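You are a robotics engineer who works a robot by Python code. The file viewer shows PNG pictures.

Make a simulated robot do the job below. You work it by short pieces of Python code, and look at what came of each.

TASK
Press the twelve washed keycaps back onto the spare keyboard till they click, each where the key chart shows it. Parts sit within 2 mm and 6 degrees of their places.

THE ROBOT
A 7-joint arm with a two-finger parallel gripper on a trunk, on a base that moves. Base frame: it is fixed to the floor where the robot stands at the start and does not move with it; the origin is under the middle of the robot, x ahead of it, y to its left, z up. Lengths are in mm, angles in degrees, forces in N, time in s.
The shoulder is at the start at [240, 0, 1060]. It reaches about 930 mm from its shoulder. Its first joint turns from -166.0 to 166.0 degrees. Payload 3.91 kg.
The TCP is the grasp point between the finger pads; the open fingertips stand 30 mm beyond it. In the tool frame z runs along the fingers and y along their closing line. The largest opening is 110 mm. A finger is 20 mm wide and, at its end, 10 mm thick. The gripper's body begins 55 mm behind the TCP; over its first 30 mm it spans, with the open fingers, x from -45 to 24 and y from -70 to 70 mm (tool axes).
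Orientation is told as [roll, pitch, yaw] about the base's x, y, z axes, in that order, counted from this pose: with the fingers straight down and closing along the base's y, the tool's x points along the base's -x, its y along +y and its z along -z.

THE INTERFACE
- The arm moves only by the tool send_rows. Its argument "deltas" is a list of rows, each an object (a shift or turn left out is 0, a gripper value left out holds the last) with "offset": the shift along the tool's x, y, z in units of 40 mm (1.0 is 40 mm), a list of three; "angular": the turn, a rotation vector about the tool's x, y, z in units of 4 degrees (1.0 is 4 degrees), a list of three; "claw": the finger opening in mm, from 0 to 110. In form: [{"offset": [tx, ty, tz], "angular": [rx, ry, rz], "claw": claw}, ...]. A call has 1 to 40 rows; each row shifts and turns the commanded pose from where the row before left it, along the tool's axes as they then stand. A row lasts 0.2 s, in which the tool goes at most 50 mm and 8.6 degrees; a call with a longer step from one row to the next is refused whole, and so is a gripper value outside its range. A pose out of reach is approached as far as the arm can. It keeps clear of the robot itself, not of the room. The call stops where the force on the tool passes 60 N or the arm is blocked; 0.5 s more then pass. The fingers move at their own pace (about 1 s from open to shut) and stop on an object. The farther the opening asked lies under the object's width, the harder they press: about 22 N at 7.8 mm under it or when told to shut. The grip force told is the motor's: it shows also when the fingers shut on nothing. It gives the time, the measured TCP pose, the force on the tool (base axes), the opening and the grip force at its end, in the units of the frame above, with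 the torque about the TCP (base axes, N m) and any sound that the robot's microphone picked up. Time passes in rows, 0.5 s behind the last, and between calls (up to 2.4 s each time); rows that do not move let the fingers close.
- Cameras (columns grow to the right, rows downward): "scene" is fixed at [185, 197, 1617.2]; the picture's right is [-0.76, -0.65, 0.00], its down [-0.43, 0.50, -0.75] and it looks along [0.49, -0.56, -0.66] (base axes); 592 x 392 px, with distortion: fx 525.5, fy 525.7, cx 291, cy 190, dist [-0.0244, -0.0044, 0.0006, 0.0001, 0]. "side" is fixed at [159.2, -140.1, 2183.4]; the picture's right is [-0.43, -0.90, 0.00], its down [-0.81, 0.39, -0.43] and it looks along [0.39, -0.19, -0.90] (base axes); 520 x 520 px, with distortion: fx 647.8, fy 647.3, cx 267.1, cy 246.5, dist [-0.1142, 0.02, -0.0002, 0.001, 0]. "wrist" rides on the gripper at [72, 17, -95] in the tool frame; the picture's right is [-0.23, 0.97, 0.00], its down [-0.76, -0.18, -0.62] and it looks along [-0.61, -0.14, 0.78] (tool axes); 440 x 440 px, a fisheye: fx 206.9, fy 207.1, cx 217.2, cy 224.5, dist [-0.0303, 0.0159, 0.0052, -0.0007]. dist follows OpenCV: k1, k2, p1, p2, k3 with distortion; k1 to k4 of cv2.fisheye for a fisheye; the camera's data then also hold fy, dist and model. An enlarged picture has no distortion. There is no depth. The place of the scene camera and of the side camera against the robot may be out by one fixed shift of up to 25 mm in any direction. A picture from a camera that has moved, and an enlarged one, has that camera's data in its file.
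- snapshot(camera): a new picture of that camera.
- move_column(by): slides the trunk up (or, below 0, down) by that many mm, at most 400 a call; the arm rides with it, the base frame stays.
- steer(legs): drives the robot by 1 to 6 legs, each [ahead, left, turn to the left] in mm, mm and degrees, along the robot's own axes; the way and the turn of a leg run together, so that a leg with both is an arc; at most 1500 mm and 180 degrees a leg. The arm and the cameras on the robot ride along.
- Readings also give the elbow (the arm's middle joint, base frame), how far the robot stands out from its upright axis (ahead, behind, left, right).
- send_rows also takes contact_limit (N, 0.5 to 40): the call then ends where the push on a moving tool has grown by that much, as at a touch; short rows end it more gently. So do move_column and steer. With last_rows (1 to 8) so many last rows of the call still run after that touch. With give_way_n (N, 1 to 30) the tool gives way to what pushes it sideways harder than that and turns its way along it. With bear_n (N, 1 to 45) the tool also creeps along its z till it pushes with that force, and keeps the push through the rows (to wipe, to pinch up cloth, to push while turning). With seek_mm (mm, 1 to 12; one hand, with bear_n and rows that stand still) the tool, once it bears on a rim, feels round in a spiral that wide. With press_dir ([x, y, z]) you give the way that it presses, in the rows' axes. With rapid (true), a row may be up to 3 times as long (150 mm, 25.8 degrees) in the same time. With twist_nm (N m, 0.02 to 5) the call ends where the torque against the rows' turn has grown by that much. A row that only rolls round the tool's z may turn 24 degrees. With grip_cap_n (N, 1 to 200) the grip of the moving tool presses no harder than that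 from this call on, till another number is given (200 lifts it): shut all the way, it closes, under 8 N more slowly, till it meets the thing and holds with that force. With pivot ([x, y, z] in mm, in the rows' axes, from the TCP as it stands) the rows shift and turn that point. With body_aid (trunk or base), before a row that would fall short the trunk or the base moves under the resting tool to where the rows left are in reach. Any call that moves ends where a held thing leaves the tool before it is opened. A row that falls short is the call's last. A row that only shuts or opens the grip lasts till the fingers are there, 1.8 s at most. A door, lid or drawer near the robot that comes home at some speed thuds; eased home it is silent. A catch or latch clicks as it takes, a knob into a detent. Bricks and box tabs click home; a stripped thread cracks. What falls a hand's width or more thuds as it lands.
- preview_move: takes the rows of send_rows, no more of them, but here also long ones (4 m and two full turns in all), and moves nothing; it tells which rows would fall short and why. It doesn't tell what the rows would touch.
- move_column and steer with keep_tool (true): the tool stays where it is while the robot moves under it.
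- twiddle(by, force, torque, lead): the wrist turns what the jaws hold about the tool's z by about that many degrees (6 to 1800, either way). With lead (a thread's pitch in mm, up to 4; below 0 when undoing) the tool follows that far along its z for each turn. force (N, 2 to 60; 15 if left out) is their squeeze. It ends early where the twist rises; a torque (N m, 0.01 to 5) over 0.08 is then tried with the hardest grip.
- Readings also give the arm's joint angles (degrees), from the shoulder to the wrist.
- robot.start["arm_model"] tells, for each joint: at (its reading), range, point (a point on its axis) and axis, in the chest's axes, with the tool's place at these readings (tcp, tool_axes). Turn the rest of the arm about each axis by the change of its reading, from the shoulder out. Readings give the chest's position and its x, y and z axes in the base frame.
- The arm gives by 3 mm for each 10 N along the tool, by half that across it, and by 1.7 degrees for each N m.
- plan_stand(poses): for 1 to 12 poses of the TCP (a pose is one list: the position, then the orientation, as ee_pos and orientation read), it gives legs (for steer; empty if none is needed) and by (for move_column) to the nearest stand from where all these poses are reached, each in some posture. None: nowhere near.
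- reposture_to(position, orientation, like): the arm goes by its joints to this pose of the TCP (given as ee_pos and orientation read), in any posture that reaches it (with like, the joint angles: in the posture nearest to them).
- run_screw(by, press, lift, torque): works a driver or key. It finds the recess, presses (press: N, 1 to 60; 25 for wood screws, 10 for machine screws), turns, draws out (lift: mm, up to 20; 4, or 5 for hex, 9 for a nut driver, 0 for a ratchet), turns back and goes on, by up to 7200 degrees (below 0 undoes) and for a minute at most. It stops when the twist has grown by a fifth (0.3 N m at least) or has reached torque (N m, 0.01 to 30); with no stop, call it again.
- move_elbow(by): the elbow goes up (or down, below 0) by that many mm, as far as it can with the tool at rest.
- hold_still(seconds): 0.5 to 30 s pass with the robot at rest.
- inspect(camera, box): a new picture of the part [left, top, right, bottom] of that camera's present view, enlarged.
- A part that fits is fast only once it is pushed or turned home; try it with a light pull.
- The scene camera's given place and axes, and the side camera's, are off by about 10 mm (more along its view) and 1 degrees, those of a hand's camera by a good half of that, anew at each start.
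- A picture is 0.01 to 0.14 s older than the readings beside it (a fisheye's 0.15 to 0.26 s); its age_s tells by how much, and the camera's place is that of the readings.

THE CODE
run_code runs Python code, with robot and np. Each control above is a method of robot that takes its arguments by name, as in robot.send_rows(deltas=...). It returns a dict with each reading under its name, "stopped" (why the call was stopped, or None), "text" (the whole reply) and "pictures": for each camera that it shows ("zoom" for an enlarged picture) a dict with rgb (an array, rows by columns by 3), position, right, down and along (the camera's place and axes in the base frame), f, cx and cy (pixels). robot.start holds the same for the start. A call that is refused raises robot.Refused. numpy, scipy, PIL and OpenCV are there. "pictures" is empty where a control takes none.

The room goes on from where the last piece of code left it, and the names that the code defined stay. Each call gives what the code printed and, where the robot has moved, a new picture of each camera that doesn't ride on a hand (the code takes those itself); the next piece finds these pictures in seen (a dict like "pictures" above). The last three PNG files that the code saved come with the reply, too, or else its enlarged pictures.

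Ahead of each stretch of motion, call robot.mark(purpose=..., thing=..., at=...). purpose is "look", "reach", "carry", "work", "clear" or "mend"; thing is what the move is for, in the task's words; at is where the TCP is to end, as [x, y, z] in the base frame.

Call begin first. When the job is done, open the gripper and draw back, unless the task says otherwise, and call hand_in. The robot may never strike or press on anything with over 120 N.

Request:
begin()

```text
The code runs in /workdir/runs/start0.
time_s: 0.0
ee_pos: [518.7, 126.9, 1083.0]
orientation: [0.0, 0.0, 0.0]
wrist_force: [0.3, -0.6, -0.3]
torque: [-0.01, -0.01, 0.02]
finger_gap: 109.9
grip_force: 0.1
joint angles: [-91.7, 103.4, 55.5, 127.7, 57.0, 107.1, 134.8]
elbow: [260.1, 346.4, 1163.0]
trunk travel left (down, up): [-575.0, 107.0]
robot x, y, heading: [-2.4, 0.6, -0.0]
stands out: [569.0, 340.0, 421.0, 340.0]
chest position: [139.5, 0.9, 1059.6]
chest axes: [[1.0, 0.0, 0.0], [0.0, 1.0, 0.0], [0.0, 0.0, 1.0]]
at 0 s; pictures: scene, side
```

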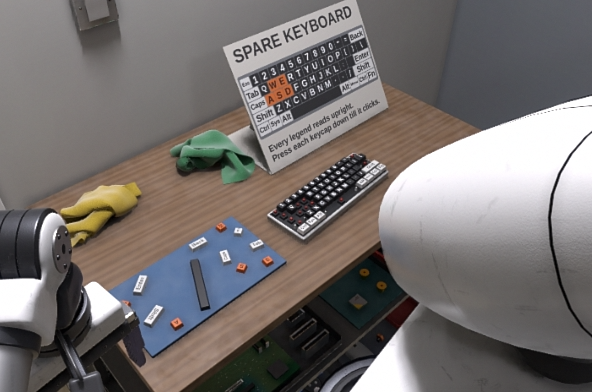

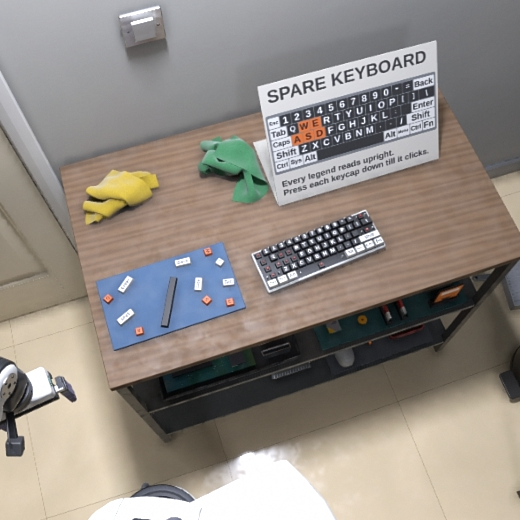

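```python
import os, json
print(robot.start.keys())
for k,v in robot.start.items():
    if k!='pictures': print(k, v)
for c,p in robot.start['pictures'].items():
    print(c, {k:(v if k!='rgb' else v.shape) for k,v in p.items()})
from PIL import Image
def save(p,name):
    Image.fromarray(p['rgb'] if isinstance(p,dict) else p).save(name)
Z={}
for n,(cam,box) in dict(chart=('side',[255,35,445,205]),kb=('side',[245,180,395,310]),mat=('side',[90,225,250,365])).items():
    r=robot.inspect(camera=cam,box=box)
    p=r['pictures']['zoom']; Z[n]=p
    print({k:(v if k!='rgb' else v.shape) for k,v in p.items()})
    save(p,n+'.png')
```

```text
dict_keys(['stopped', 'text', 'time_s', 'ee_pos', 'orientation', 'wrist_force', 'torque', 'finger_gap', 'grip_force', 'joint angles', 'elbow', 'trunk travel left (down, up)', 'robot x, y, heading', 'stands out', 'chest position', 'chest axes', 'pictures', 'arm_model'])
stopped None
text time_s: 0.0
ee_pos: [518.7, 126.9, 1083.0]
orientation: [0.0, 0.0, 0.0]
wrist_force: [0.3, -0.6, -0.3]
torque: [-0.01, -0.01, 0.02]
finger_gap: 109.9
grip_force: 0.1
joint angles: [-91.7, 103.4, 55.5, 127.7, 57.0, 107.1, 134.8]
elbow: [260.1, 346.4, 1163.0]
trunk travel left (down, up): [-575.0, 107.0]
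robot x, y, heading: [-2.4, 0.6, -0.0]
stands out: [569.0, 340.0, 421.0, 340.0]
chest position: [139.5, 0.9, 1059.6]
chest axes: [[1.0, 0.0, 0.0], [0.0, 1.0, 0.0], [0.0, 0.0, 1.0]]
time_s 0.0
ee_pos [518.7, 126.9, 1083.0]
orientation [0.0, 0.0, 0.0]
wrist_force [0.3, -0.6, -0.3]
torque [-0.01, -0.01, 0.02]
finger_gap 109.9
grip_force 0.1
joint angles [-91.7, 103.4, 55.5, 127.7, 57.0, 107.1, 134.8]
elbow [260.1, 346.4, 1163.0]
trunk travel left (down, up) [-575.0, 107.0]
robot x, y, heading [-2.4, 0.6, -0.0]
stands out [569.0, 340.0, 421.0, 340.0]
chest position [139.5, 0.9, 1059.6]
chest axes [[1.0, 0.0, 0.0], [0.0, 1.0, 0.0], [0.0, 0.0, 1.0]]
arm_model {'at': [-91.74, 103.37, 55.49, 127.67, 57.05, 107.14, 134.77], 'range': [[-164.0, 164.0], [-66.0, 124.0], [-147.0, 147.0], [2.0, 147.0], [-164.0, 164.0], [-115.0, 115.0], [-172.0, 172.0]], 'point': [[100.0, 0.0, 100.0], [100.0, 0.0, 0.0], [96.8, 105.0, 25.0], [118.5, 346.3, 102.7], [213.1, 293.1, 155.0], [377.9, 127.1, 227.2], [377.9, 127.1, 157.2]], 'axis': [[0.0, 0.0, -1.0], [0.9995, 0.0304, 0.0], [-0.0296, 0.9724, 0.2312], [0.5605, 0.2077, -0.8017], [0.6732, -0.6781, 0.295], [0.7096, 0.7046, 0.0002], [0.0003, -0.0001, -1.0]], 'slides': [False, False, False, False, False, False, False], 'tcp': [378.0, 127.1, 22.2], 'tool_axes': [[-1.0, -0.0005, -0.0003], [-0.0005, 1.0, -0.0001], [0.0003, -0.0001, -1.0]]}
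scene {'position': array([ 185. ,  197. , 1617.2]), 'right': array([-0.7559, -0.6546,  0.    ]), 'down': array([-0.435 ,  0.5023, -0.7473]), 'along': array([ 0.4892, -0.5649, -0.6645]), 'f': 525.5, 'cx': 291.0, 'cy': 190.0, 'fy': 525.7, 'dist': array([-0.0244, -0.0044,  0.0006,  0.0001,  0.    ]), 'model': 'radial', 'age_s': 0.102, 'rgb': (392, 592, 3)}
wrist {'position': array([ 446.4,  143.9, 1177.7]), 'right': array([0.2269, 0.9739, 0.0015]), 'down': array([ 0.7619, -0.1784,  0.6227]), 'along': array([ 0.6066, -0.1401, -0.7826]), 'f': 206.9, 'cx': 217.2, 'cy': 224.5, 'fy': 207.1, 'dist': array([-0.0303,  0.0159,  0.0052, -0.0007]), 'model': 'fisheye', 'age_s': 0.19, 'rgb': (440, 440, 3)}
side {'position': array([ 159.2, -140.1, 2183.4]), 'right': array([-0.4349, -0.9005,  0.    ]), 'down': array([-0.8112,  0.3918, -0.4341]), 'along': array([ 0.3909, -0.1888, -0.9009]), 'f': 647.8, 'cx': 267.1, 'cy': 246.5, 'fy': 647.3, 'dist': array([-0.1142,  0.02  , -0.0002,  0.001 ,  0.    ]), 'model': 'radial', 'age_s': 0.103, 'rgb': (520, 520, 3)}
{'position': array([ 159.2, -140.1, 2183.4]), 'right': array([-0.4349, -0.9005,  0.    ]), 'down': array([-0.8112,  0.3918, -0.4341]), 'along': array([ 0.3909, -0.1888, -0.9009]), 'f': 1738.1, 'cx': 33.0, 'cy': 605.4, 'age_s': 0.103, 'rgb': (520, 520, 3)}
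{'position': array([ 159.2, -140.1, 2183.4]), 'right': array([-0.4349, -0.9005,  0.    ]), 'down': array([-0.8112,  0.3918, -0.4341]), 'along': array([ 0.3909, -0.1888, -0.9009]), 'f': 2235.8, 'cx': 76.2, 'cy': 265.1, 'age_s': 0.103, 'rgb': (520, 520, 3)}
{'position': array([ 159.2, -140.1, 2183.4]), 'right': array([-0.4349, -0.9005,  0.    ]), 'down': array([-0.8112,  0.3918, -0.4341]), 'along': array([ 0.3909, -0.1888, -0.9009]), 'f': 2074.5, 'cx': 574.8, 'cy': 102.2, 'age_s': 0.103, 'rgb': (520, 520, 3)}
at 0 s; pictures: chart.png, kb.png, mat.png
```

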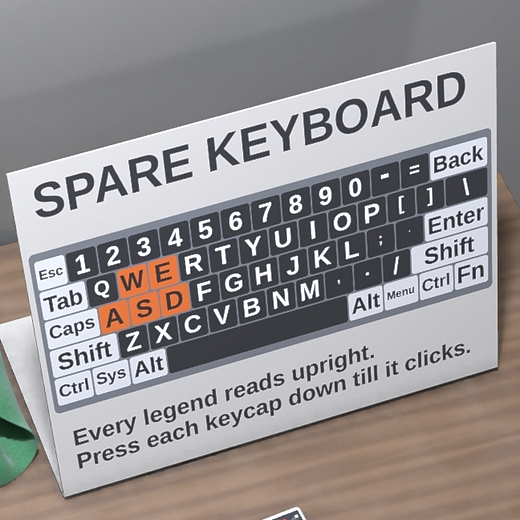

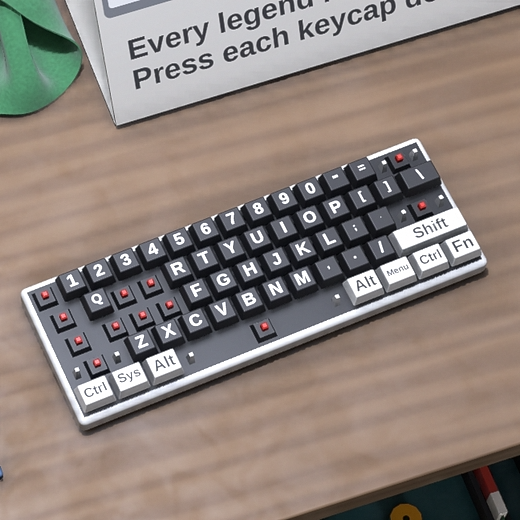

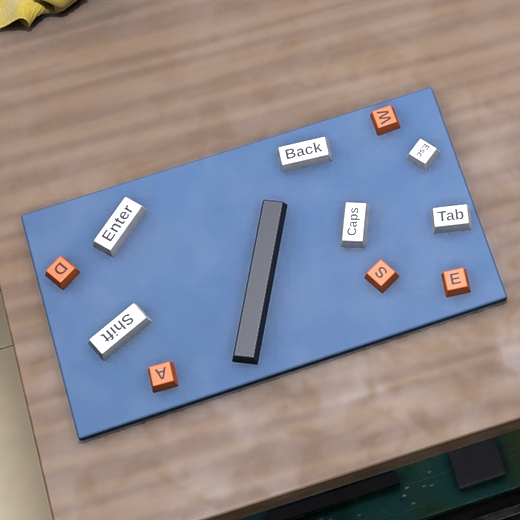

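```python
for n,(cam,box) in dict(kbL=('side',[248,225,318,295]),kbR=('side',[322,200,392,270]),skb=('scene',[262,135,392,255])).items():
    r=robot.inspect(camera=cam,box=box)
    p=r['pictures']['zoom']; Z[n]=p
    print({k:(v if k!='rgb' else v.shape) for k,v in p.items()})
    save(p,n+'.png')
```

```text
{'position': array([ 159.2, -140.1, 2183.4]), 'right': array([-0.4349, -0.9005,  0.    ]), 'down': array([-0.8112,  0.3918, -0.4341]), 'along': array([ 0.3909, -0.1888, -0.9009]), 'f': 4802.8, 'cx': 141.8, 'cy': 159.8, 'age_s': 0.103, 'rgb': (520, 520, 3)}
{'position': array([ 159.2, -140.1, 2183.4]), 'right': array([-0.4349, -0.9005,  0.    ]), 'down': array([-0.8112,  0.3918, -0.4341]), 'along': array([ 0.3909, -0.1888, -0.9009]), 'f': 4778.6, 'cx': -405.5, 'cy': 345.0, 'age_s': 0.103, 'rgb': (520, 520, 3)}
{'position': array([ 185. ,  197. , 1617.2]), 'right': array([-0.7559, -0.6546,  0.    ]), 'down': array([-0.435 ,  0.5023, -0.7473]), 'along': array([ 0.4892, -0.5649, -0.6645]), 'f': 1718.2, 'cx': 178.1, 'cy': 179.8, 'age_s': 0.102, 'rgb': (393, 592, 3)}
at 0 s; pictures: kbL.png, kbR.png, skb.png
```

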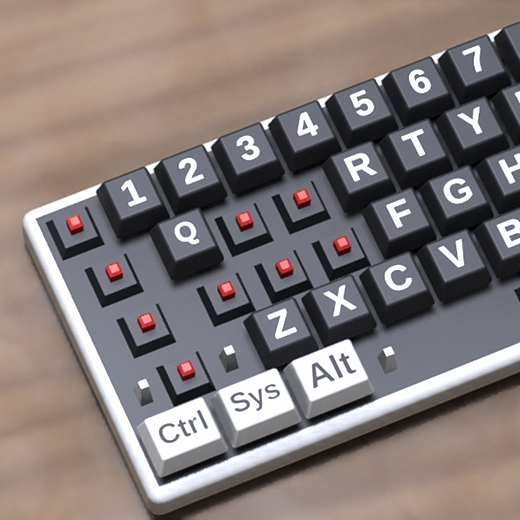

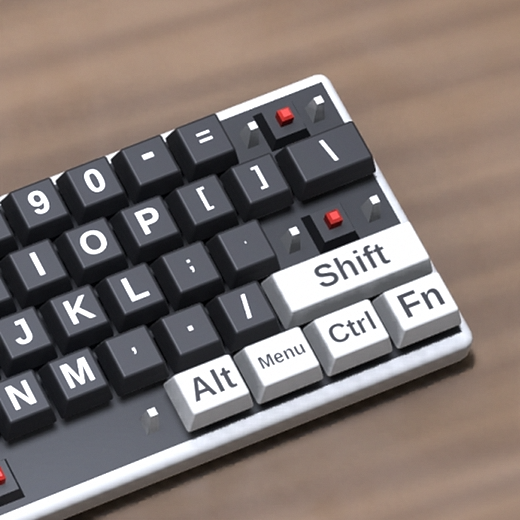

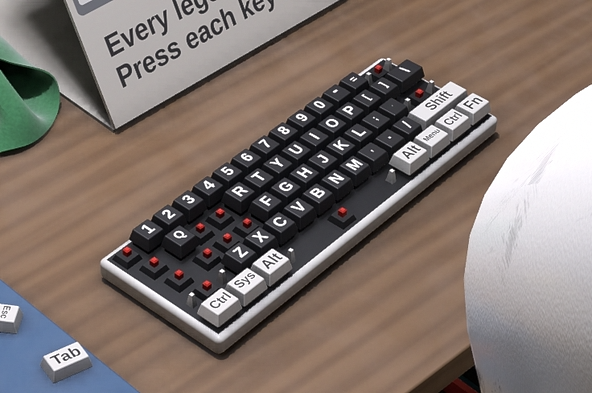

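```python
for n,(cam,box) in dict(smat=('scene',[105,205,295,365]),).items():
    r=robot.inspect(camera=cam,box=box)
    p=r['pictures']['zoom']; Z[n]=p
    print({k:(v if k!='rgb' else v.shape) for k,v in p.items()})
    save(p,n+'.png')
r=robot.snapshot(camera='wrist'); print(r['text'])
W0=r['pictures']['wrist']
Image.fromarray(W0['rgb']).resize((880,880),Image.LANCZOS).save('w0.png')
```

```text
{'position': array([ 185. ,  197. , 1617.2]), 'right': array([-0.7559, -0.6546,  0.    ]), 'down': array([-0.435 ,  0.5023, -0.7473]), 'along': array([ 0.4892, -0.5649, -0.6645]), 'f': 1282.4, 'cx': 519.4, 'cy': -36.7, 'age_s': 0.102, 'rgb': (393, 592, 3)}
taken
at 0 s; pictures: smat.png, w0.png
```

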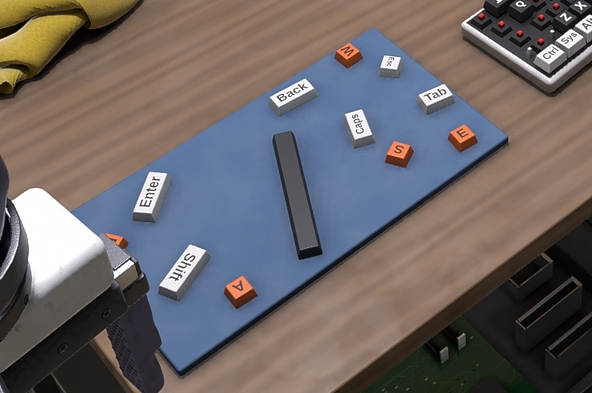

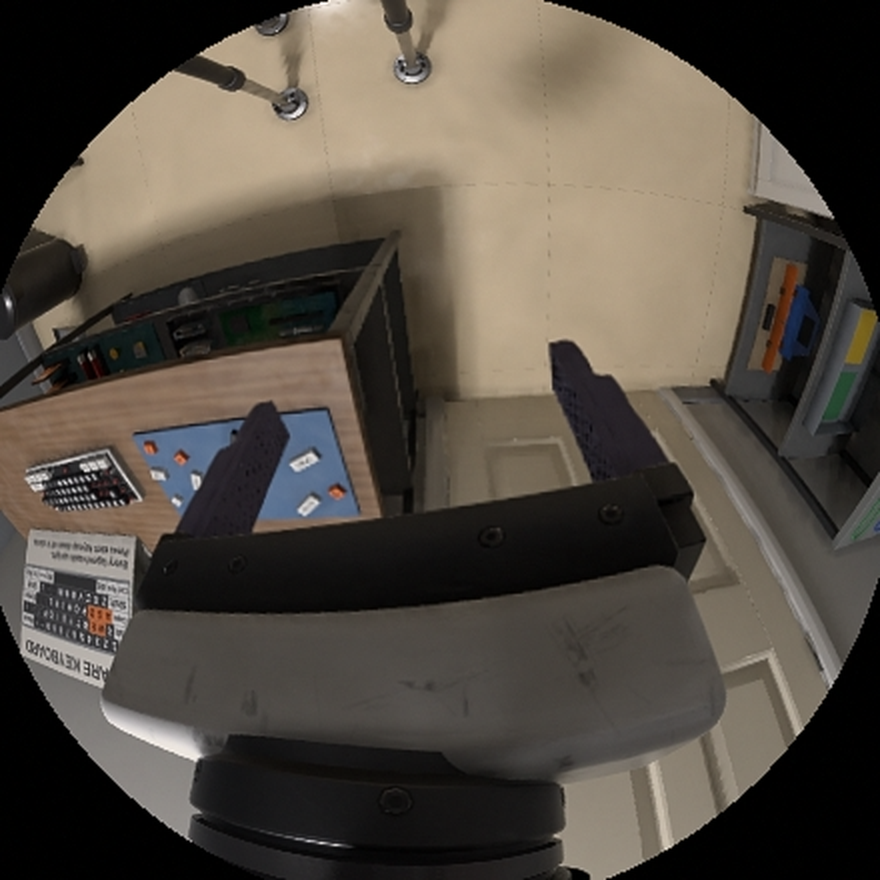

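```python
import cv2
from scipy import ndimage as ndi
from scipy.spatial.transform import Rotation as Rot
from scipy.optimize import least_squares
np.set_printoptions(precision=2,suppress=True,linewidth=160)
def camR(p):
    M=np.stack([p['right'],p['down'],p['along']],1).astype(float)
    u,s,vt=np.linalg.svd(M); return u@vt
def ray(p,uv):
    uv=np.atleast_2d(np.array(uv,float))
    K=np.array([[p['f'],0,p['cx']],[0,p.get('fy',p['f']),p['cy']],[0,0,1]])
    if p.get('model')=='fisheye':
        n=cv2.fisheye.undistortPoints(uv[:,None,:],K,np.array(p['dist'],float))[:,0]
    elif p.get('model')=='radial':
        n=cv2.undistortPoints(uv[:,None,:],K,np.array(p['dist'],float))[:,0]
    else:
        n=(uv-[p['cx'],p['cy']])/p['f']
    d=np.c_[n,np.ones(len(n))]@camR(p).T
    return d/np.linalg.norm(d,axis=1)[:,None]
def proj(p,X):
    X=np.atleast_2d(np.array(X,float))
    c=(X-p['position'])@camR(p)
    K=np.array([[p['f'],0,p['cx']],[0,p.get('fy',p['f']),p['cy']],[0,0,1]])
    if p.get('model')=='fisheye':
        return cv2.fisheye.projectPoints(c[:,None,:],np.zeros(3),np.zeros(3),K,np.array(p['dist'],float))[0][:,0]
    if p.get('model')=='radial':
        return cv2.projectPoints(c[:,None,:],np.zeros(3),np.zeros(3),K,np.array(p['dist'],float))[0][:,0]
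    return c[:,:2]/c[:,2:]*p['f']+[p['cx'],p['cy']]
def onz(p,uv,z):
    d=ray(p,uv); t=(z-p['position'][2])/d[:,2]
    return p['position']+d*t[:,None]
def tri(obs):
    A=np.zeros((3,3));b=np.zeros(3);L=[]
    for p,uv in obs:
        d=ray(p,uv)[0];M=np.eye(3)-np.outer(d,d);A+=M;b+=M@p['position'];L.append((M,p['position']))
    X=np.linalg.solve(A,b)
    return X,[float(np.linalg.norm(M@(X-o))) for M,o in L]
stem_side=dict(Esc=(44.5,294),Tab=(63,316),Caps=(78.5,340.5),Shift=(97,362),W=(124.5,292),E=(151,282),A=(115,325),S=(142,314.5),D=(169,304),Space=(264.5,326),Back=(399.5,157),Enter=(422,205))
stem_scene=dict(Esc=(127,250),Tab=(154,260),Caps=(178.5,272.5),Shift=(206.5,283.5),W=(200.5,226),E=(220,211.5),A=(207,251.5),S=(227,236.5),D=(247,222),Space=(342.5,211),Back=(378.5,68),Enter=(419,92))
for k in stem_side:
    print(k,*tri([(Z['kb'],stem_side[k]),(Z['skb'],stem_scene[k])]))
cap_side=dict(Esc=(423,151),Tab=(451,215),Caps=(354,221),Shift=(119,329),W=(385,117),E=(456,279),A=(162,374),S=(381,274),D=(61,270),Space=(259,280),Back=(304,151),Enter=(118,223))
cap_scene=dict(Esc=(390,63),Tab=(436,95),Caps=(358,124),Shift=(184,268),W=(347,52),E=(462,133),A=(240,287),S=(398,149),Space=(297,189),Back=(292,92),Enter=(151,192))
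for k in cap_scene:
    print(k,*tri([(Z['mat'],cap_side[k]),(Z['smat'],cap_scene[k])]))
for a,b in [((431,88),(376,29)),((506,297),(508,138)),((80,437),(180,372))]:
    print('matcorner',*tri([(Z['mat'],a),(Z['smat'],b)]))
```

```text
Esc [ 736.31 -392.91  836.97] [2.980779335870316, 2.9807793358700483]
Tab [ 716.27 -396.92  837.66] [3.0329729835297274, 3.0329729835295853]
Caps [ 696.01 -398.25  838.21] [3.375345672415693, 3.3753456724157167]
Shift [ 676.76 -402.76  837.63] [2.9778799176800024, 2.977879917679896]
W [ 714.46 -441.4   837.38] [3.075346017190601, 3.075346017190508]
E [ 713.37 -460.44  837.74] [3.2171092822871588, 3.2171092822871032]
A [ 695.18 -425.    838.16] [2.9221410539958015, 2.92214105399563]
S [ 694.31 -444.42  838.17] [2.985947049379022, 2.9859470493789186]
D [ 693.41 -464.04  837.93] [2.9267251447885716, 2.9267251447885134]
Space [ 651.53 -513.47  838.63] [2.9221677351041975, 2.9221677351042312]
Back [ 724.25 -655.83  838.17] [3.5888626656848737, 3.5888626656846583]
Enter [ 685.02 -651.15  839.  ] [3.5391744757861407, 3.5391744757862473]
Esc [ 764.36 -308.12  824.88] [3.429211573488206, 3.4292115734881867]
Tab [ 709.   -306.01  826.24] [2.6913653422800743, 2.6913653422802404]
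Caps [ 735.3  -242.18  825.3 ] [3.0160037790991265, 3.0160037790987304]
Shift [733.48 -63.75 821.14] [3.1972144493593984, 3.197214449359142]
W [ 802.1  -294.1   823.69] [3.9686038698586903, 3.96860386985877]
E [ 663.34 -289.04  827.54] [3.0594516638282654, 3.0594516638281766]
A [689.15 -79.37 822.41] [2.740157600601116, 2.740157600600999]
S [ 689.45 -243.06  828.56] [3.478135508584113, 3.4781355085844434]
Space [ 722.84 -164.96  825.59] [2.824776851395688, 2.8247768513959337]
Back [ 801.35 -230.65  825.82] [3.7450888467865053, 3.74508884678661]
Enter [807.89 -90.64 822.58] [3.363287120247609, 3.3632871202473886]
matcorner [ 811.85 -335.67  814.88] [2.5484583204619025, 2.548458320462233]
matcorner [ 639.48 -316.74  815.62] [2.222692620278737, 2.2226926202786985]
matcorner [677.37 -12.17 806.08] [2.461916069534976, 2.4619160695350426]
at 0 s; pictures: none, as the robot has not moved
```

```python
print(onz(W0,[(145,52),(206,34),(136,12),(280,35),(198,116),(5,150)],0))
S0=robot.start['pictures']['side']
print('table edge',onz(S0,[(110,388),(519,260),(62,168)],812))
print('floor',onz(S0,[(167,440),(440,350),(510,385),(519,519),(340,519)],0))
poses=[[724,-656,870,0,0,0],[724,-656,870,0,0,90],[733,-64,860,0,0,120],[808,-90,860,0,0,40],[660,-290,860,0,0,0]]
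print(robot.plan_stand(poses=poses)['text'])
r=robot.inspect(camera='wrist',box=[80,0,320,130]); save(r['pictures']['zoom'],'a.png')
r=robot.inspect(camera='side',box=[0,300,520,520]); save(r['pictures']['zoom'],'b.png')
```

```text
[[  124.34  -175.73     0.  ]
 [  129.78   160.39     0.  ]
 [ -141.78  -159.96     0.  ]
 [  194.6    543.75     0.  ]
 [  587.65     3.56     0.  ]
 [  153.03 -1649.85     0.  ]]
table edge [[ 596.79   23.99  812.  ]
 [ 463.23 -948.39  812.  ]
 [1179.15  -55.56  812.  ]]
floor [[  610.17    10.23     0.  ]
 [  479.61  -968.22     0.  ]
 [  262.64 -1121.99     0.  ]
 [ -119.87  -902.43     0.  ]
 [  142.73  -388.15     0.  ]]
legs: [[150.0, -225.0, 0.0]]
by: 0.0
at 0 s; pictures: scene, side, a.png, b.png
```

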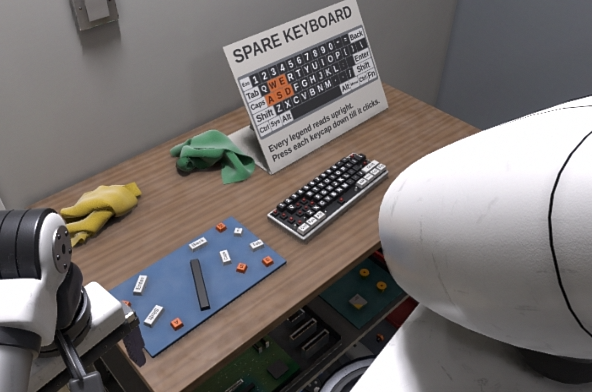

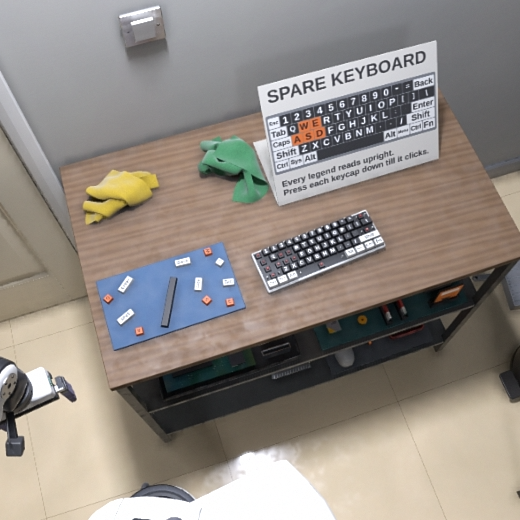

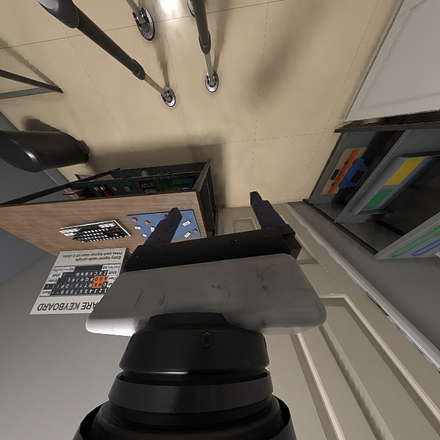

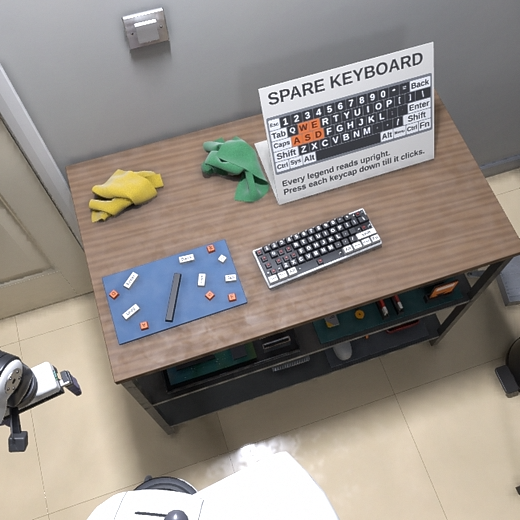

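```python
for n,(cam,box) in dict(fR=('wrist',[260,160,345,245]),fL=('wrist',[80,190,165,275]),fS=('side',[0,350,90,440])).items():
    r=robot.inspect(camera=cam,box=box)
    p=r['pictures']['zoom']; Z[n]=p
    print({k:(v if k!='rgb' else v.shape) for k,v in p.items()})
    Image.fromarray(p['rgb']).resize((880,880),Image.LANCZOS).save(n+'.png')
```

```text
{'position': array([ 446.4,  143.9, 1177.7]), 'right': array([0.23, 0.97, 0.  ]), 'down': array([ 0.76, -0.18,  0.62]), 'along': array([ 0.61, -0.14, -0.78]), 'f': 815.0, 'cx': -171.8, 'cy': 327.0, 'age_s': 0.19, 'rgb': (440, 440, 3)}
{'position': array([ 446.4,  143.9, 1177.7]), 'right': array([0.23, 0.97, 0.  ]), 'down': array([ 0.76, -0.18,  0.62]), 'along': array([ 0.61, -0.14, -0.78]), 'f': 793.6, 'cx': 645.1, 'cy': 181.0, 'age_s': 0.19, 'rgb': (440, 440, 3)}
{'position': array([ 159.2, -140.1, 2183.4]), 'right': array([-0.43, -0.9 ,  0.  ]), 'down': array([-0.81,  0.39, -0.43]), 'along': array([ 0.39, -0.19, -0.9 ]), 'f': 3490.6, 'cx': 1486.2, 'cy': -561.3, 'age_s': 0.103, 'rgb': (520, 520, 3)}
at 0 s; pictures: fR.png, fL.png, fS.png
```

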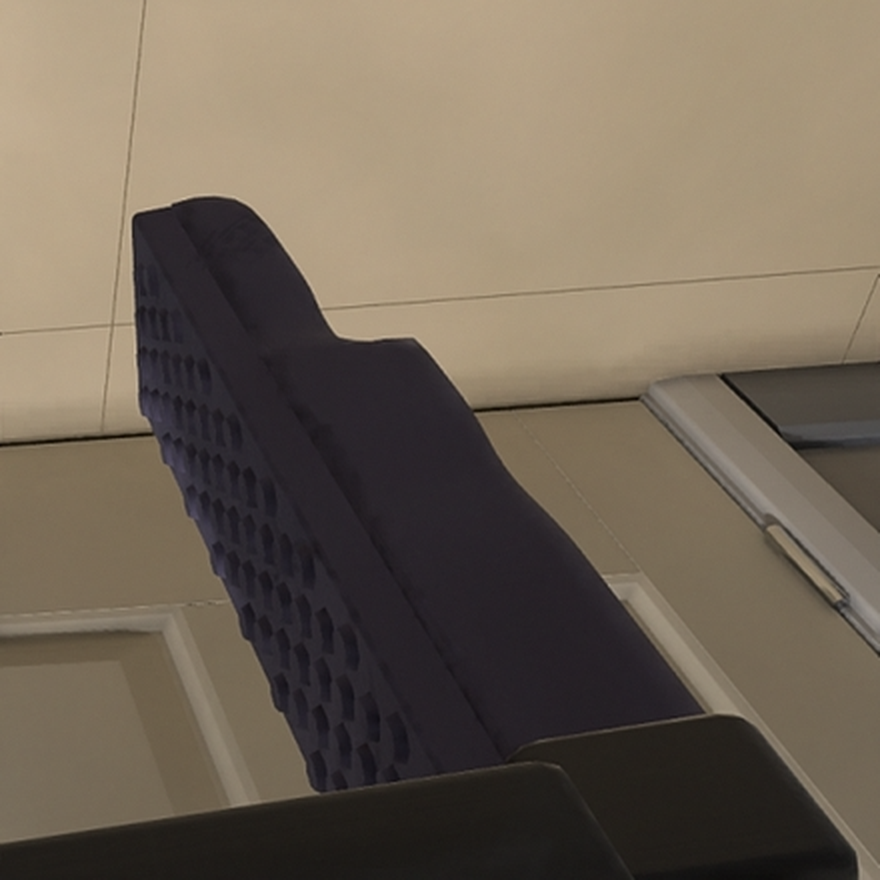

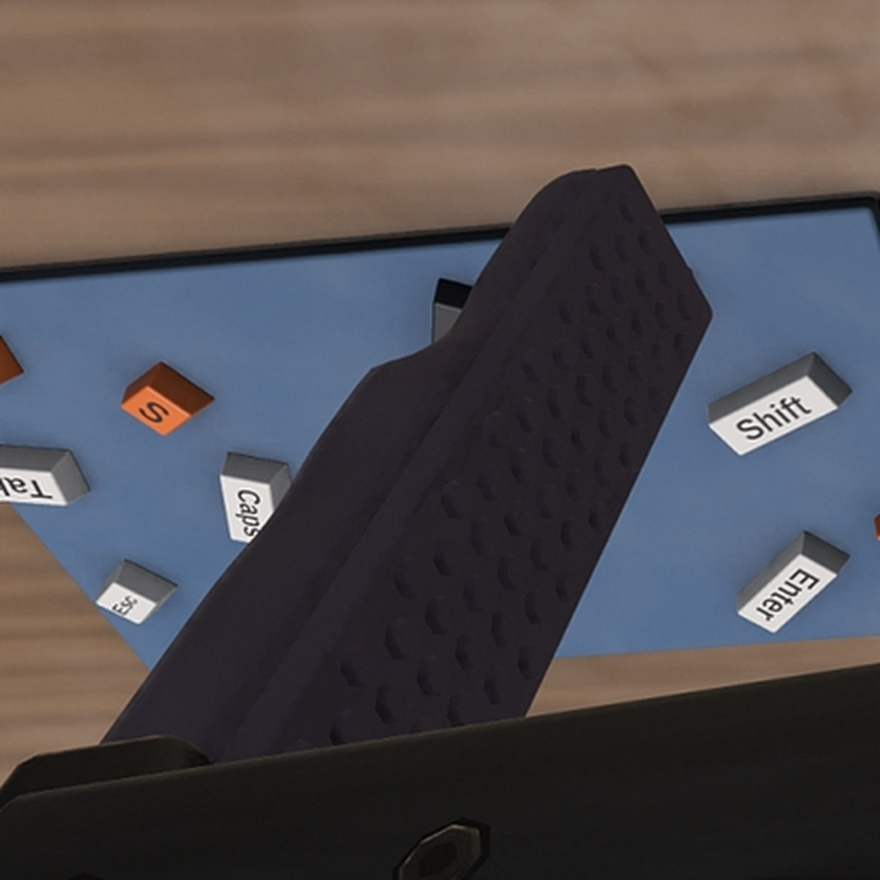

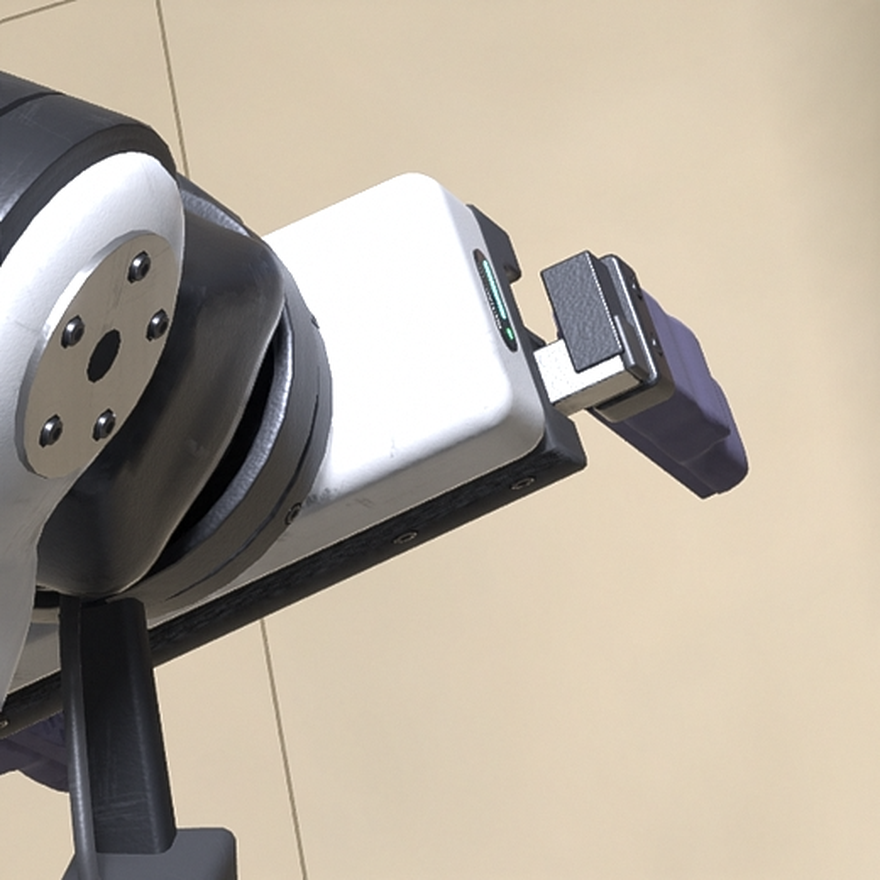

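```python
R0=np.diag([-1.,1,-1])
def Rof(o): return Rot.from_euler('xyz',o,degrees=True).as_matrix()@R0
def oriof(R): return Rot.from_matrix(R@R0.T).as_euler('xyz',degrees=True)
def show(r):
    print({k:r.get(k) for k in ['stopped','time_s','ee_pos','orientation','wrist_force','finger_gap','grip_force','joint angles']})
    for l in r['text'].splitlines():
        if l.split(':')[0] not in ('time_s','ee_pos','orientation','wrist_force','torque','finger_gap','grip_force','joint angles','elbow','trunk travel left (down, up)','robot x, y, heading','stands out','chest position','chest axes'): print('   >>',l)
start_pose=(np.array(robot.start['ee_pos']),np.array(robot.start['orientation']))
# keep a few enlarged wrist views from the start for later calibration
for n,box in dict(w0mat=[60,190,190,270],w0kb=[5,205,85,285]).items():
    Z[n]=robot.inspect(camera='wrist',box=box)['pictures']['zoom']
robot.mark(purpose='reach',thing='washed keycaps on the mat',at=[559,-233,1083])
r=robot.steer(legs=[[40,-360,0]])
print(r['text']); last=r
print(r['pictures'].keys())
W1=robot.snapshot(camera='wrist')['pictures']['wrist']
Image.fromarray(W1['rgb']).resize((880,880),Image.LANCZOS).save('w.png')
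print({k:(v if k!='rgb' else v.shape) for k,v in W1.items()})
```

```text
time_s: 3.4
ee_pos: [559.0, -226.6, 1082.1]
orientation: [0.0, -0.1, 0.2]
wrist_force: [0.5, 0.2, -0.6]
torque: [0.0, 0.0, 0.01]
finger_gap: 109.9
grip_force: 0.0
joint angles: [-91.7, 103.4, 55.5, 127.7, 57.1, 107.1, 134.8]
elbow: [298.9, -7.9, 1164.3]
trunk travel left (down, up): [-575.0, 107.0]
robot x, y, heading: [38.8, -355.9, 0.2]
stands out: [569.0, 340.0, 421.0, 340.0]
chest position: [182.6, -355.5, 1059.8]
chest axes: [[1.0, 0.0032, 0.0001], [-0.0032, 1.0, -0.0005], [-0.0001, 0.0005, 1.0]]
dict_keys([])
{'position': array([ 487. , -208.3, 1177.6]), 'right': array([0.22, 0.97, 0.  ]), 'down': array([ 0.76, -0.18,  0.62]), 'along': array([ 0.61, -0.14, -0.78]), 'f': 206.9, 'cx': 217.2, 'cy': 224.5, 'fy': 207.1, 'dist': array([-0.03,  0.02,  0.01, -0.  ]), 'model': 'fisheye', 'age_s': 0.19, 'rgb': (440, 440, 3)}
at 3 s; pictures: scene, side, w.png
```

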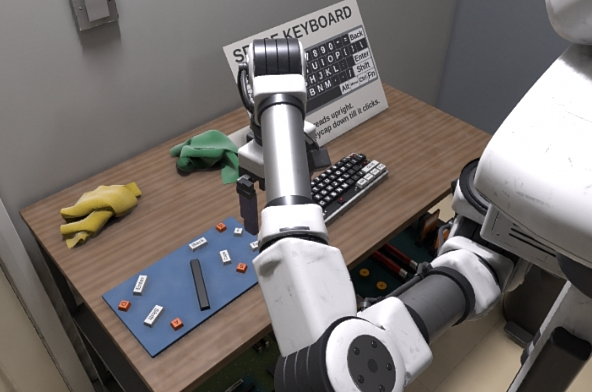

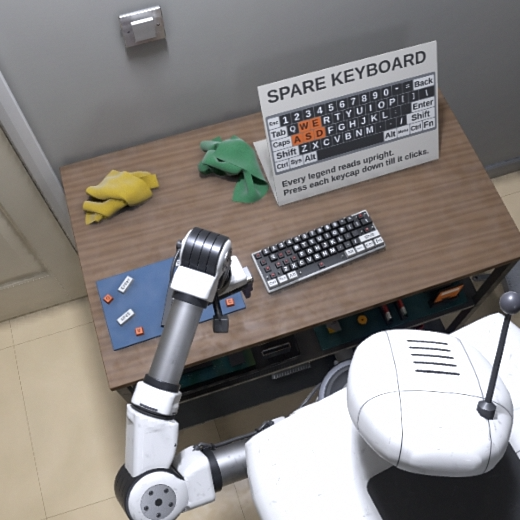

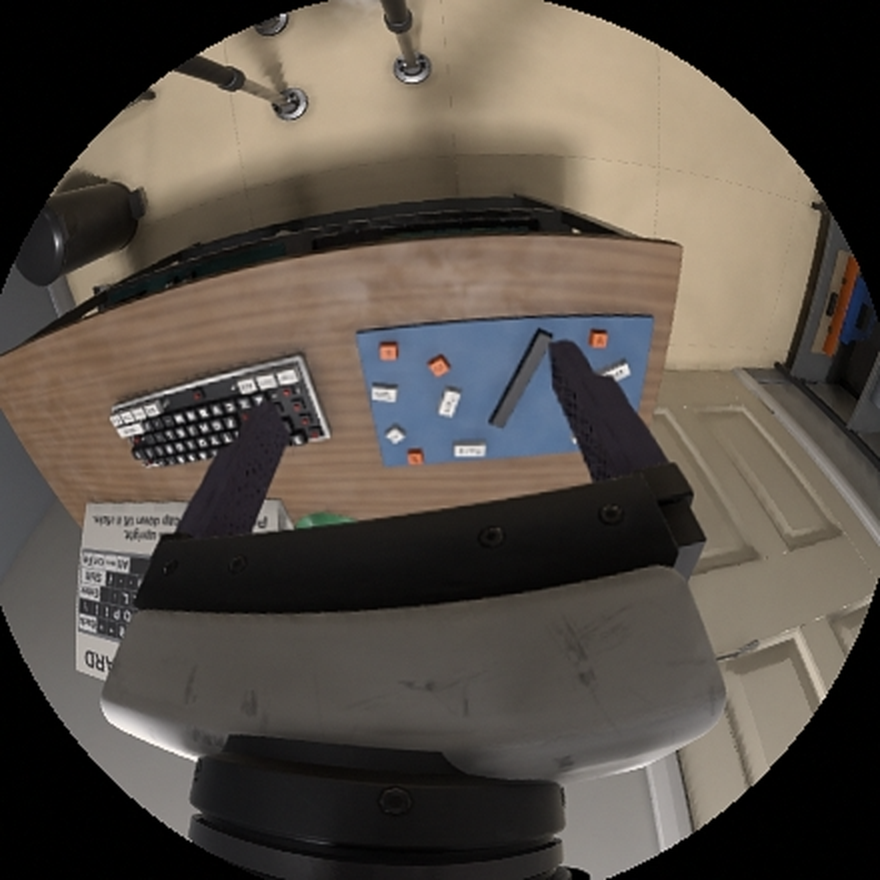

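```python
import time
KF=np.array([[206.9,0,217.2],[0,207.1,224.5],[0,0,1]]);DF=np.array([-0.0303,0.0159,0.0052,-0.0007])
def n2f(n):
    n=np.atleast_2d(np.array(n,float))
    return cv2.fisheye.distortPoints(n[:,None,:],KF,DF)[:,0]
def f2n(uv):
    uv=np.atleast_2d(np.array(uv,float))
    return cv2.fisheye.undistortPoints(uv[:,None,:],KF,DF)[:,0]
def mosaic(x0,y0,x1,y1,f=1240,tile=0.33):
    Wd=int((x1-x0)*f);H=int((y1-y0)*f)
    out=np.zeros((H,Wd,3),np.float32);wt=np.zeros((H,Wd),np.float32)
    cx,cy=-x0*f,-y0*f
    nx=int(np.ceil((x1-x0)/tile));ny=int(np.ceil((y1-y0)/tile))
    xs=np.linspace(x0,x1,nx+1);ys=np.linspace(y0,y1,ny+1)
    for i in range(nx):
        for j in range(ny):
            xm,ym=(xs[i]+xs[i+1])/2,(ys[j]+ys[j+1])/2
            c=n2f([[xs[i],ym],[xs[i+1],ym],[xm,ys[j]],[xm,ys[j+1]]])
            box=[int(c[0,0])-1,int(c[2,1])-1,int(c[1,0])+2,int(c[3,1])+2]
            p=robot.inspect(camera='wrist',box=box)['pictures']['zoom']
            s=f/p['f'];M=np.array([[s,0,cx-s*p['cx']],[0,s,cy-s*p['cy']]])
            h,w=p['rgb'].shape[:2]
            ww=np.minimum.outer(np.minimum(np.arange(h),np.arange(h)[::-1]),np.minimum(np.arange(w),np.arange(w)[::-1])).astype(np.float32)**2
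            a=cv2.warpAffine(p['rgb'].astype(np.float32),M,(Wd,H),flags=cv2.INTER_CUBIC,borderMode=cv2.BORDER_REPLICATE)
            b=cv2.warpAffine(ww,M,(Wd,H))
            out+=a*b[...,None];wt+=b
    img=np.clip(out/np.maximum(wt,1e-6)[...,None],0,255).astype(np.uint8)
    q={k:p[k] for k in('position','right','down','along')};q.update(f=f,cx=cx,cy=cy,rgb=img)
    q['ee']=np.array(last['ee_pos']);q['ori']=np.array(last['orientation']);q['gap']=last['finger_gap'];q['j']=np.array(last['joint angles'])
    return q
print(f2n([[175,155],[330,235],[50,175],[170,240]]))
t=time.time()
M1=mosaic(-0.22,-0.37,0.64,0.07);print(time.time()-t)
save(M1,'m1.png')
K1=mosaic(-1.1,-0.28,-0.22,0.1);print(time.time()-t)
save(K1,'k1.png')
```

```text
[[-0.22 -0.36]
 [ 0.61  0.06]
 [-1.1  -0.32]
 [-0.23  0.08]]
3.3077778816223145
6.890298128128052
at 3 s; pictures: m1.png, k1.png
```

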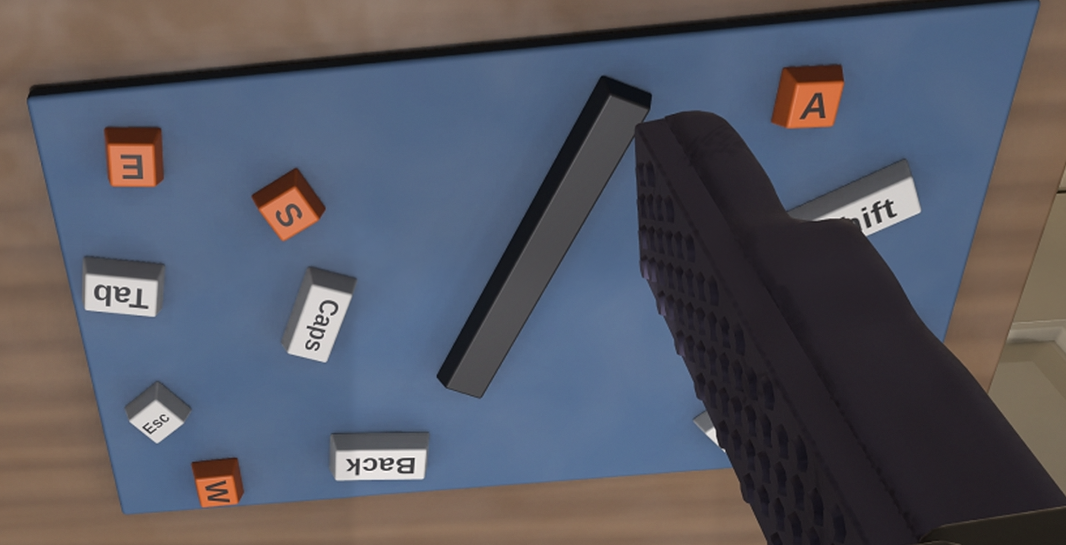

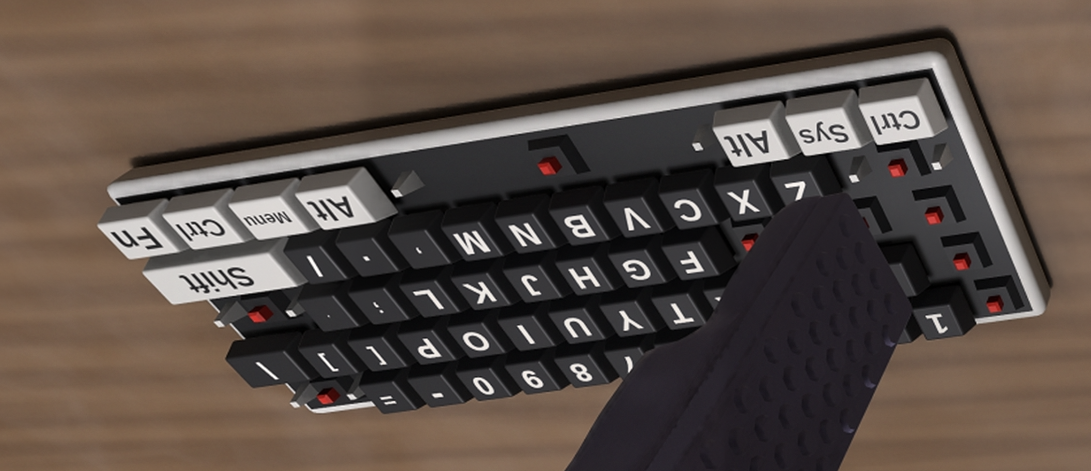

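```python
U=19.05
LAY=dict(Esc=(0.5,0,1),Back=(14,0,2),Tab=(0.75,1,1.5),W=(3,1,1),E=(4,1,1),Caps=(0.875,2,1.75),A=(2.25,2,1),S=(3.25,2,1),D=(4.25,2,1),Enter=(13.875,2,2.25),Shift=(1.125,3,2.25),Space=(6.875,4,6.25))
FIX={}
for i,c in enumerate('1234567890-='):FIX[c]=(1.5+i,0,1)
for i,c in enumerate('QWERTYUIOP[]'):
    if c not in 'WE':FIX[c]=(2+i,1,1)
FIX['\\']=(14.25,1,1.5)
for i,c in enumerate("ASDFGHJKL;'"):
    if c not in 'ASD':FIX[c]=(2.25+i,2,1)
for i,c in enumerate("ZXCVBNM,./"):FIX[c]=(2.75+i,3,1)
FIX['RShift']=(13.625,3,2.75)
for i,c in enumerate(['Ctrl','Sys','Alt']):FIX[c]=(0.625+1.25*i,4,1.25)
for i,c in enumerate(['RAlt','Menu','RCtrl','Fn']):FIX[c]=(10.625+1.25*i,4,1.25)
ALL={**LAY,**FIX}
def Rz(a):
    a=np.radians(a);return np.array([[np.cos(a),-np.sin(a),0],[np.sin(a),np.cos(a),0],[0,0,1]])
def kloc(k,U_=None):
    u,row,w=ALL[k];U_=U_ or U
    return np.array([(2-row)*U_,(7.5-u)*U_,0])
for p,o in ((W0,start_pose[1]),(W1,last['orientation'])):
    print(np.round(Rof(o).T@camR(p),4).tolist())
st1=dict(Esc=(994,306),Tab=(961,263),Caps=(933,217),Shift=(897,170),Space=(546,168),Enter=(257,315),Back=(325,398))
def res(v):
    return np.concatenate([proj(K1,v[:3]+Rz(v[3])@kloc(k))[0]-uv for k,uv in st1.items()])
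s=least_squares(res,[690,-520,838,-3]);print(s.x,s.fun)
for nm,pp,st in(('side',Z['kb'],stem_side),('scene',Z['skb'],stem_scene)):
    s=least_squares(lambda v:np.concatenate([proj(pp,v[:3]+Rz(v[3])@kloc(k))[0]-uv for k,uv in st.items()]),[690,-520,838,-3]);print(nm,s.x,np.abs(s.fun).max())
print('S',tri([(M1,(288,215)),(Z['fL'],(153/2,411/2))]))
print('Esc',tri([(M1,(155,423)),(Z['fL'],(124/2,605/2))]))
Rt=Rof(last['orientation']);Rc=Rt.T@camR(W1)
for pp,uv,y in((M1,(636,125),55),(M1,(641,272),55),(K1,(848,193),-55),(K1,(912,312),-55)):
    d=Rt.T@ray(pp,uv)[0];c=np.array([72,17,-95.]);print(d/d[2],c+d*(y-17)/d[1],c+d*125/d[2])
save(Z['w0kb'],'a.png');save(Z['w0mat'],'b.png')
```

```text
[[-0.2269, -0.7619, -0.6066], [0.9739, -0.1784, -0.1401], [-0.0015, -0.6226, 0.7825]]
[[-0.2277, -0.7629, -0.6051], [0.9737, -0.179, -0.1407], [-0.0009, -0.6213, 0.7836]]
[ 662.09 -521.25  831.93   -3.6 ] [-0.08  0.24 -0.07  0.43  0.01  0.25 -0.6  -0.55  1.02 -1.01 -0.11  0.65 -0.23  0.11]
side [ 675.64 -519.73  868.25   -2.62] 0.8077860423356924
scene [ 680.28 -507.47  859.32   -2.28] 0.8400178053324225
S (array([ 663.22, -244.06,  826.76]), [1.8322670010113362, 1.832267001011184])
Esc (array([ 732.13, -307.27,  826.77]), [1.5245368600096822, 1.5245368600097062])
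[-0.49  0.2   1.  ] [-20.01  55.    92.51] [10.66 42.33 30.  ]
[-0.64  0.2   1.  ] [-48.88  55.    95.03] [-7.51 42.   30.  ]
[-0.48 -0.61  1.  ] [ 14.87 -55.    23.41] [ 11.69 -59.01  30.  ]
[-0.62 -0.61  1.  ] [ -1.45 -55.    22.64] [ -6.05 -59.51  30.  ]
at 3 s; pictures: a.png, b.png
```

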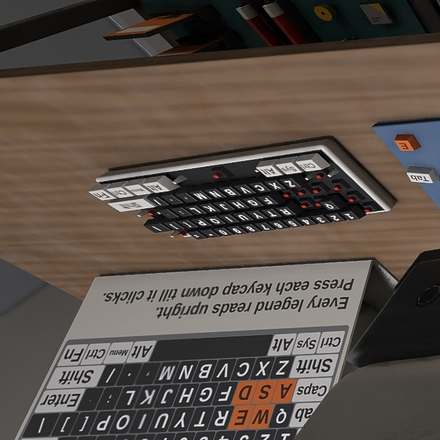

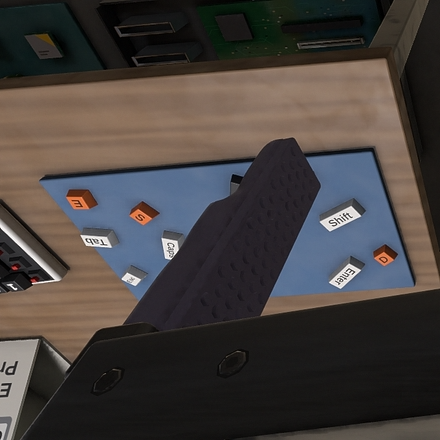

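```python
def frustum(c,yaw,w,G,R=None):
    # c: centre of the top face; local x = legend up, local y = legend left
    b=(U-G['g'])/2;a=(U*w-G['g'])/2
    tb=b-G['sx'];ta=a-G['sy'];o=G['o'];h=G['h']
    V=np.array([[tb+o,ta,0],[-tb+o,ta,0],[-tb+o,-ta,0],[tb+o,-ta,0],[b,a,-h],[-b,a,-h],[-b,-a,-h],[b,-a,-h]])
    return V@(Rz(yaw) if R is None else R).T+np.array(c)
def boxv(c,yaw,sx,sy,h):
    V=np.array([[sx,sy,0],[-sx,sy,0],[-sx,-sy,0],[sx,-sy,0],[sx,sy,-2*h],[-sx,sy,-2*h],[-sx,-sy,-2*h],[sx,-sy,-2*h]])/2
    return V@Rz(yaw).T+np.array(c)
def visedges(V,cam,toponly=False):
    E=[(0,1),(1,2),(2,3),(3,0)]
    ctr=V.mean(0);fv=[]
    for i in range(4):
        j=(i+1)%4;n=np.cross(V[j]-V[i],V[i+4]-V[i]);n/=np.linalg.norm(n)
        if n@(V[i]-ctr)<0:n=-n
        d=cam-V[i];fv.append(n@d/np.linalg.norm(d))
    E=[e for e,f in zip(E,fv) if not 0<f<0.1]
    if toponly:return E
    for i in range(4):
        if fv[i]>0.1:E.append((i+4,(i+1)%4+4))
        if max(fv[i],fv[i-1])>0.1 and not(0<min(fv[i],fv[i-1])<0.05):E.append((i,i+4))
    return E
def pin(p,X):
    c=(np.atleast_2d(X)-p['position'])@p['R']
    return c[:,:2]/c[:,2:]*p['f']+[p['cx'],p['cy']]
def prep(p):
    if 'sm' not in p:p['sm']=cv2.GaussianBlur(p['rgb'].astype(np.float32),(0,0),0.7)
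    if 'R' not in p:p['R']=camR(p)
    return p
def find_edge(p,a,b,w,step=3,thr=3,mask=None,trim=0.15):
    L=np.linalg.norm(b-a)
    if L<4:return np.zeros((0,2))
    t=(b-a)/L;n=np.array([-t[1],t[0]]);m=min(trim*L,6)
    ss=np.linspace(m,L-m,int(np.clip((L-2*m)/step,2,24)))
    offs=np.arange(-w-1.5,w+1.51,0.25)
    P=a+ss[:,None,None,None]*t+offs[None,:,None,None]*n+np.array([-1,0,1.])[None,None,:,None]*t
    H,Wd=p['sm'].shape[:2]
    I=cv2.remap(p['sm'],P[...,0].reshape(len(ss),-1).astype(np.float32),P[...,1].reshape(len(ss),-1).astype(np.float32),cv2.INTER_LINEAR).reshape(len(ss),len(offs),3,3).mean(2)
    g=np.linalg.norm(I[:,4:]-I[:,:-4],axis=2);o=offs[2:-2];out=[]
    for i in range(len(ss)):
        k=int(np.argmax(g[i,4:-4]))+4
        if g[i,k]<thr or g[i,k]<g[i,k-1] or g[i,k]<g[i,k+1]:continue
        ww=np.maximum(g[i,k-4:k+5]-0.6*g[i,k],0);q=a+ss[i]*t+n*(ww@o[k-4:k+5])/ww.sum()
        if not(3<q[0]<Wd-4 and 3<q[1]<H-4):continue
        if mask is not None and mask[int(q[1]),int(q[0])]:continue
        out.append(q)
    return np.array(out).reshape(-1,2)
def linedist(a,b,Q):
    t=(b-a)/np.linalg.norm(b-a);return (Q-a)@np.array([-t[1],t[0]])
def overlay(p,Vs,name,s=2,crop=None,toponly=False,pts=None):
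    im=cv2.resize(p['rgb'],None,fx=s,fy=s,interpolation=cv2.INTER_CUBIC)
    for V in Vs:
        q=(pin(p,V)+0.5)*s-0.5
        for i,j in visedges(V,p['position'],toponly):
            cv2.line(im,tuple(int(x) for x in np.round(q[i]*16)),tuple(int(x) for x in np.round(q[j]*16)),(0,255,0),1,cv2.LINE_AA,4)
    if pts is not None:
        for q in (np.array(pts)+0.5)*s-0.5: cv2.circle(im,tuple(int(x) for x in np.round(q*16)),24,(255,0,255),-1,cv2.LINE_AA,4)
    if crop is not None: im=im[max(0,int(crop[1]*s)):int(crop[3]*s),max(0,int(crop[0]*s)):int(crop[2]*s)]
    if name: save(im,name)
    return im
prep(M1);prep(K1)
G=dict(g=1.,sx=2.5,sy=2.5,o=0.,h=9.)
tops=dict(E=((132,168),(109,168),(156,168)),S=((288,215),(272,228),(303,201)),Tab=((121,296),(85,294),(158,298)),Caps=((320,326),(307,357),(333,295)),Esc=((155,423),(168,412),(143,432)),W=((217,492),(219,506),(216,477)),Back=((380,465),(335,465),(425,464)),A=((812,107),(836,106),(789,108)),Space=((546,250),(463,390),(630,102)))
C0={}
for k,(c,rr,ll) in tops.items():
    P=onz(M1,[c,rr,ll],822);d=P[2]-P[1];C0[k]=[P[0,0],P[0,1],np.degrees(np.arctan2(d[1],d[0]))-90]
ks=list(C0);gk=['g','sx','sy','o','h']
v=np.r_[822,[G[k] for k in gk],np.concatenate([C0[k] for k in ks])]
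def Vs_(v):
    Gg=dict(zip(gk,v[1:6]));return [frustum([v[6+3*i],v[7+3*i],v[0]],v[8+3*i],LAY[k][2],Gg) for i,k in enumerate(ks)]
for w in (6,4,3,2,2):
    obs=[]
    for n,V in enumerate(Vs_(v)):
        q=pin(M1,V)
        for i,j in visedges(V,M1['position']): obs.append((n,i,j,find_edge(M1,q[i],q[j],w)))
    def res(v):
        qs=[pin(M1,V) for V in Vs_(v)];return np.concatenate([linedist(qs[n][i],qs[n][j],Q) for n,i,j,Q in obs])
    s=least_squares(res,v,loss='soft_l1',f_scale=0.3);v=s.x;print(w,v[:6],np.median(np.abs(s.fun)))
for i,k in enumerate(ks):print(k,v[6+3*i:9+3*i])
overlay(M1,Vs_(v),'a.png',s=2,crop=(40,60,680,520))
```

```text
6 [821.41   1.62   1.74   1.75  -0.     9.01] 0.21683177735955145
4 [818.29   1.4    1.78   1.81   0.02   9.01] 0.17722506160580823
3 [823.96   1.64   1.77   1.81   0.03   8.82] 0.16767916915495046
2 [823.47   1.62   1.77   1.8    0.03   8.84] 0.1723981668292129
2 [823.31   1.6    1.78   1.8    0.02   8.85] 0.17431526673096392
E [ 639.72 -287.49  -13.03]
S [ 666.78 -244.08   21.53]
Tab [ 683.14 -304.51  -19.5 ]
Caps [ 708.84 -243.03   60.78]
Esc [ 735.83 -307.74 -150.01]
W [ 772.24 -294.96   84.31]
Back [ 773.32 -233.25  -12.1 ]
A [ 666.92  -83.6  -190.66]
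Space [ 697.35 -166.07   56.65]
at 3 s; pictures: a.png
```

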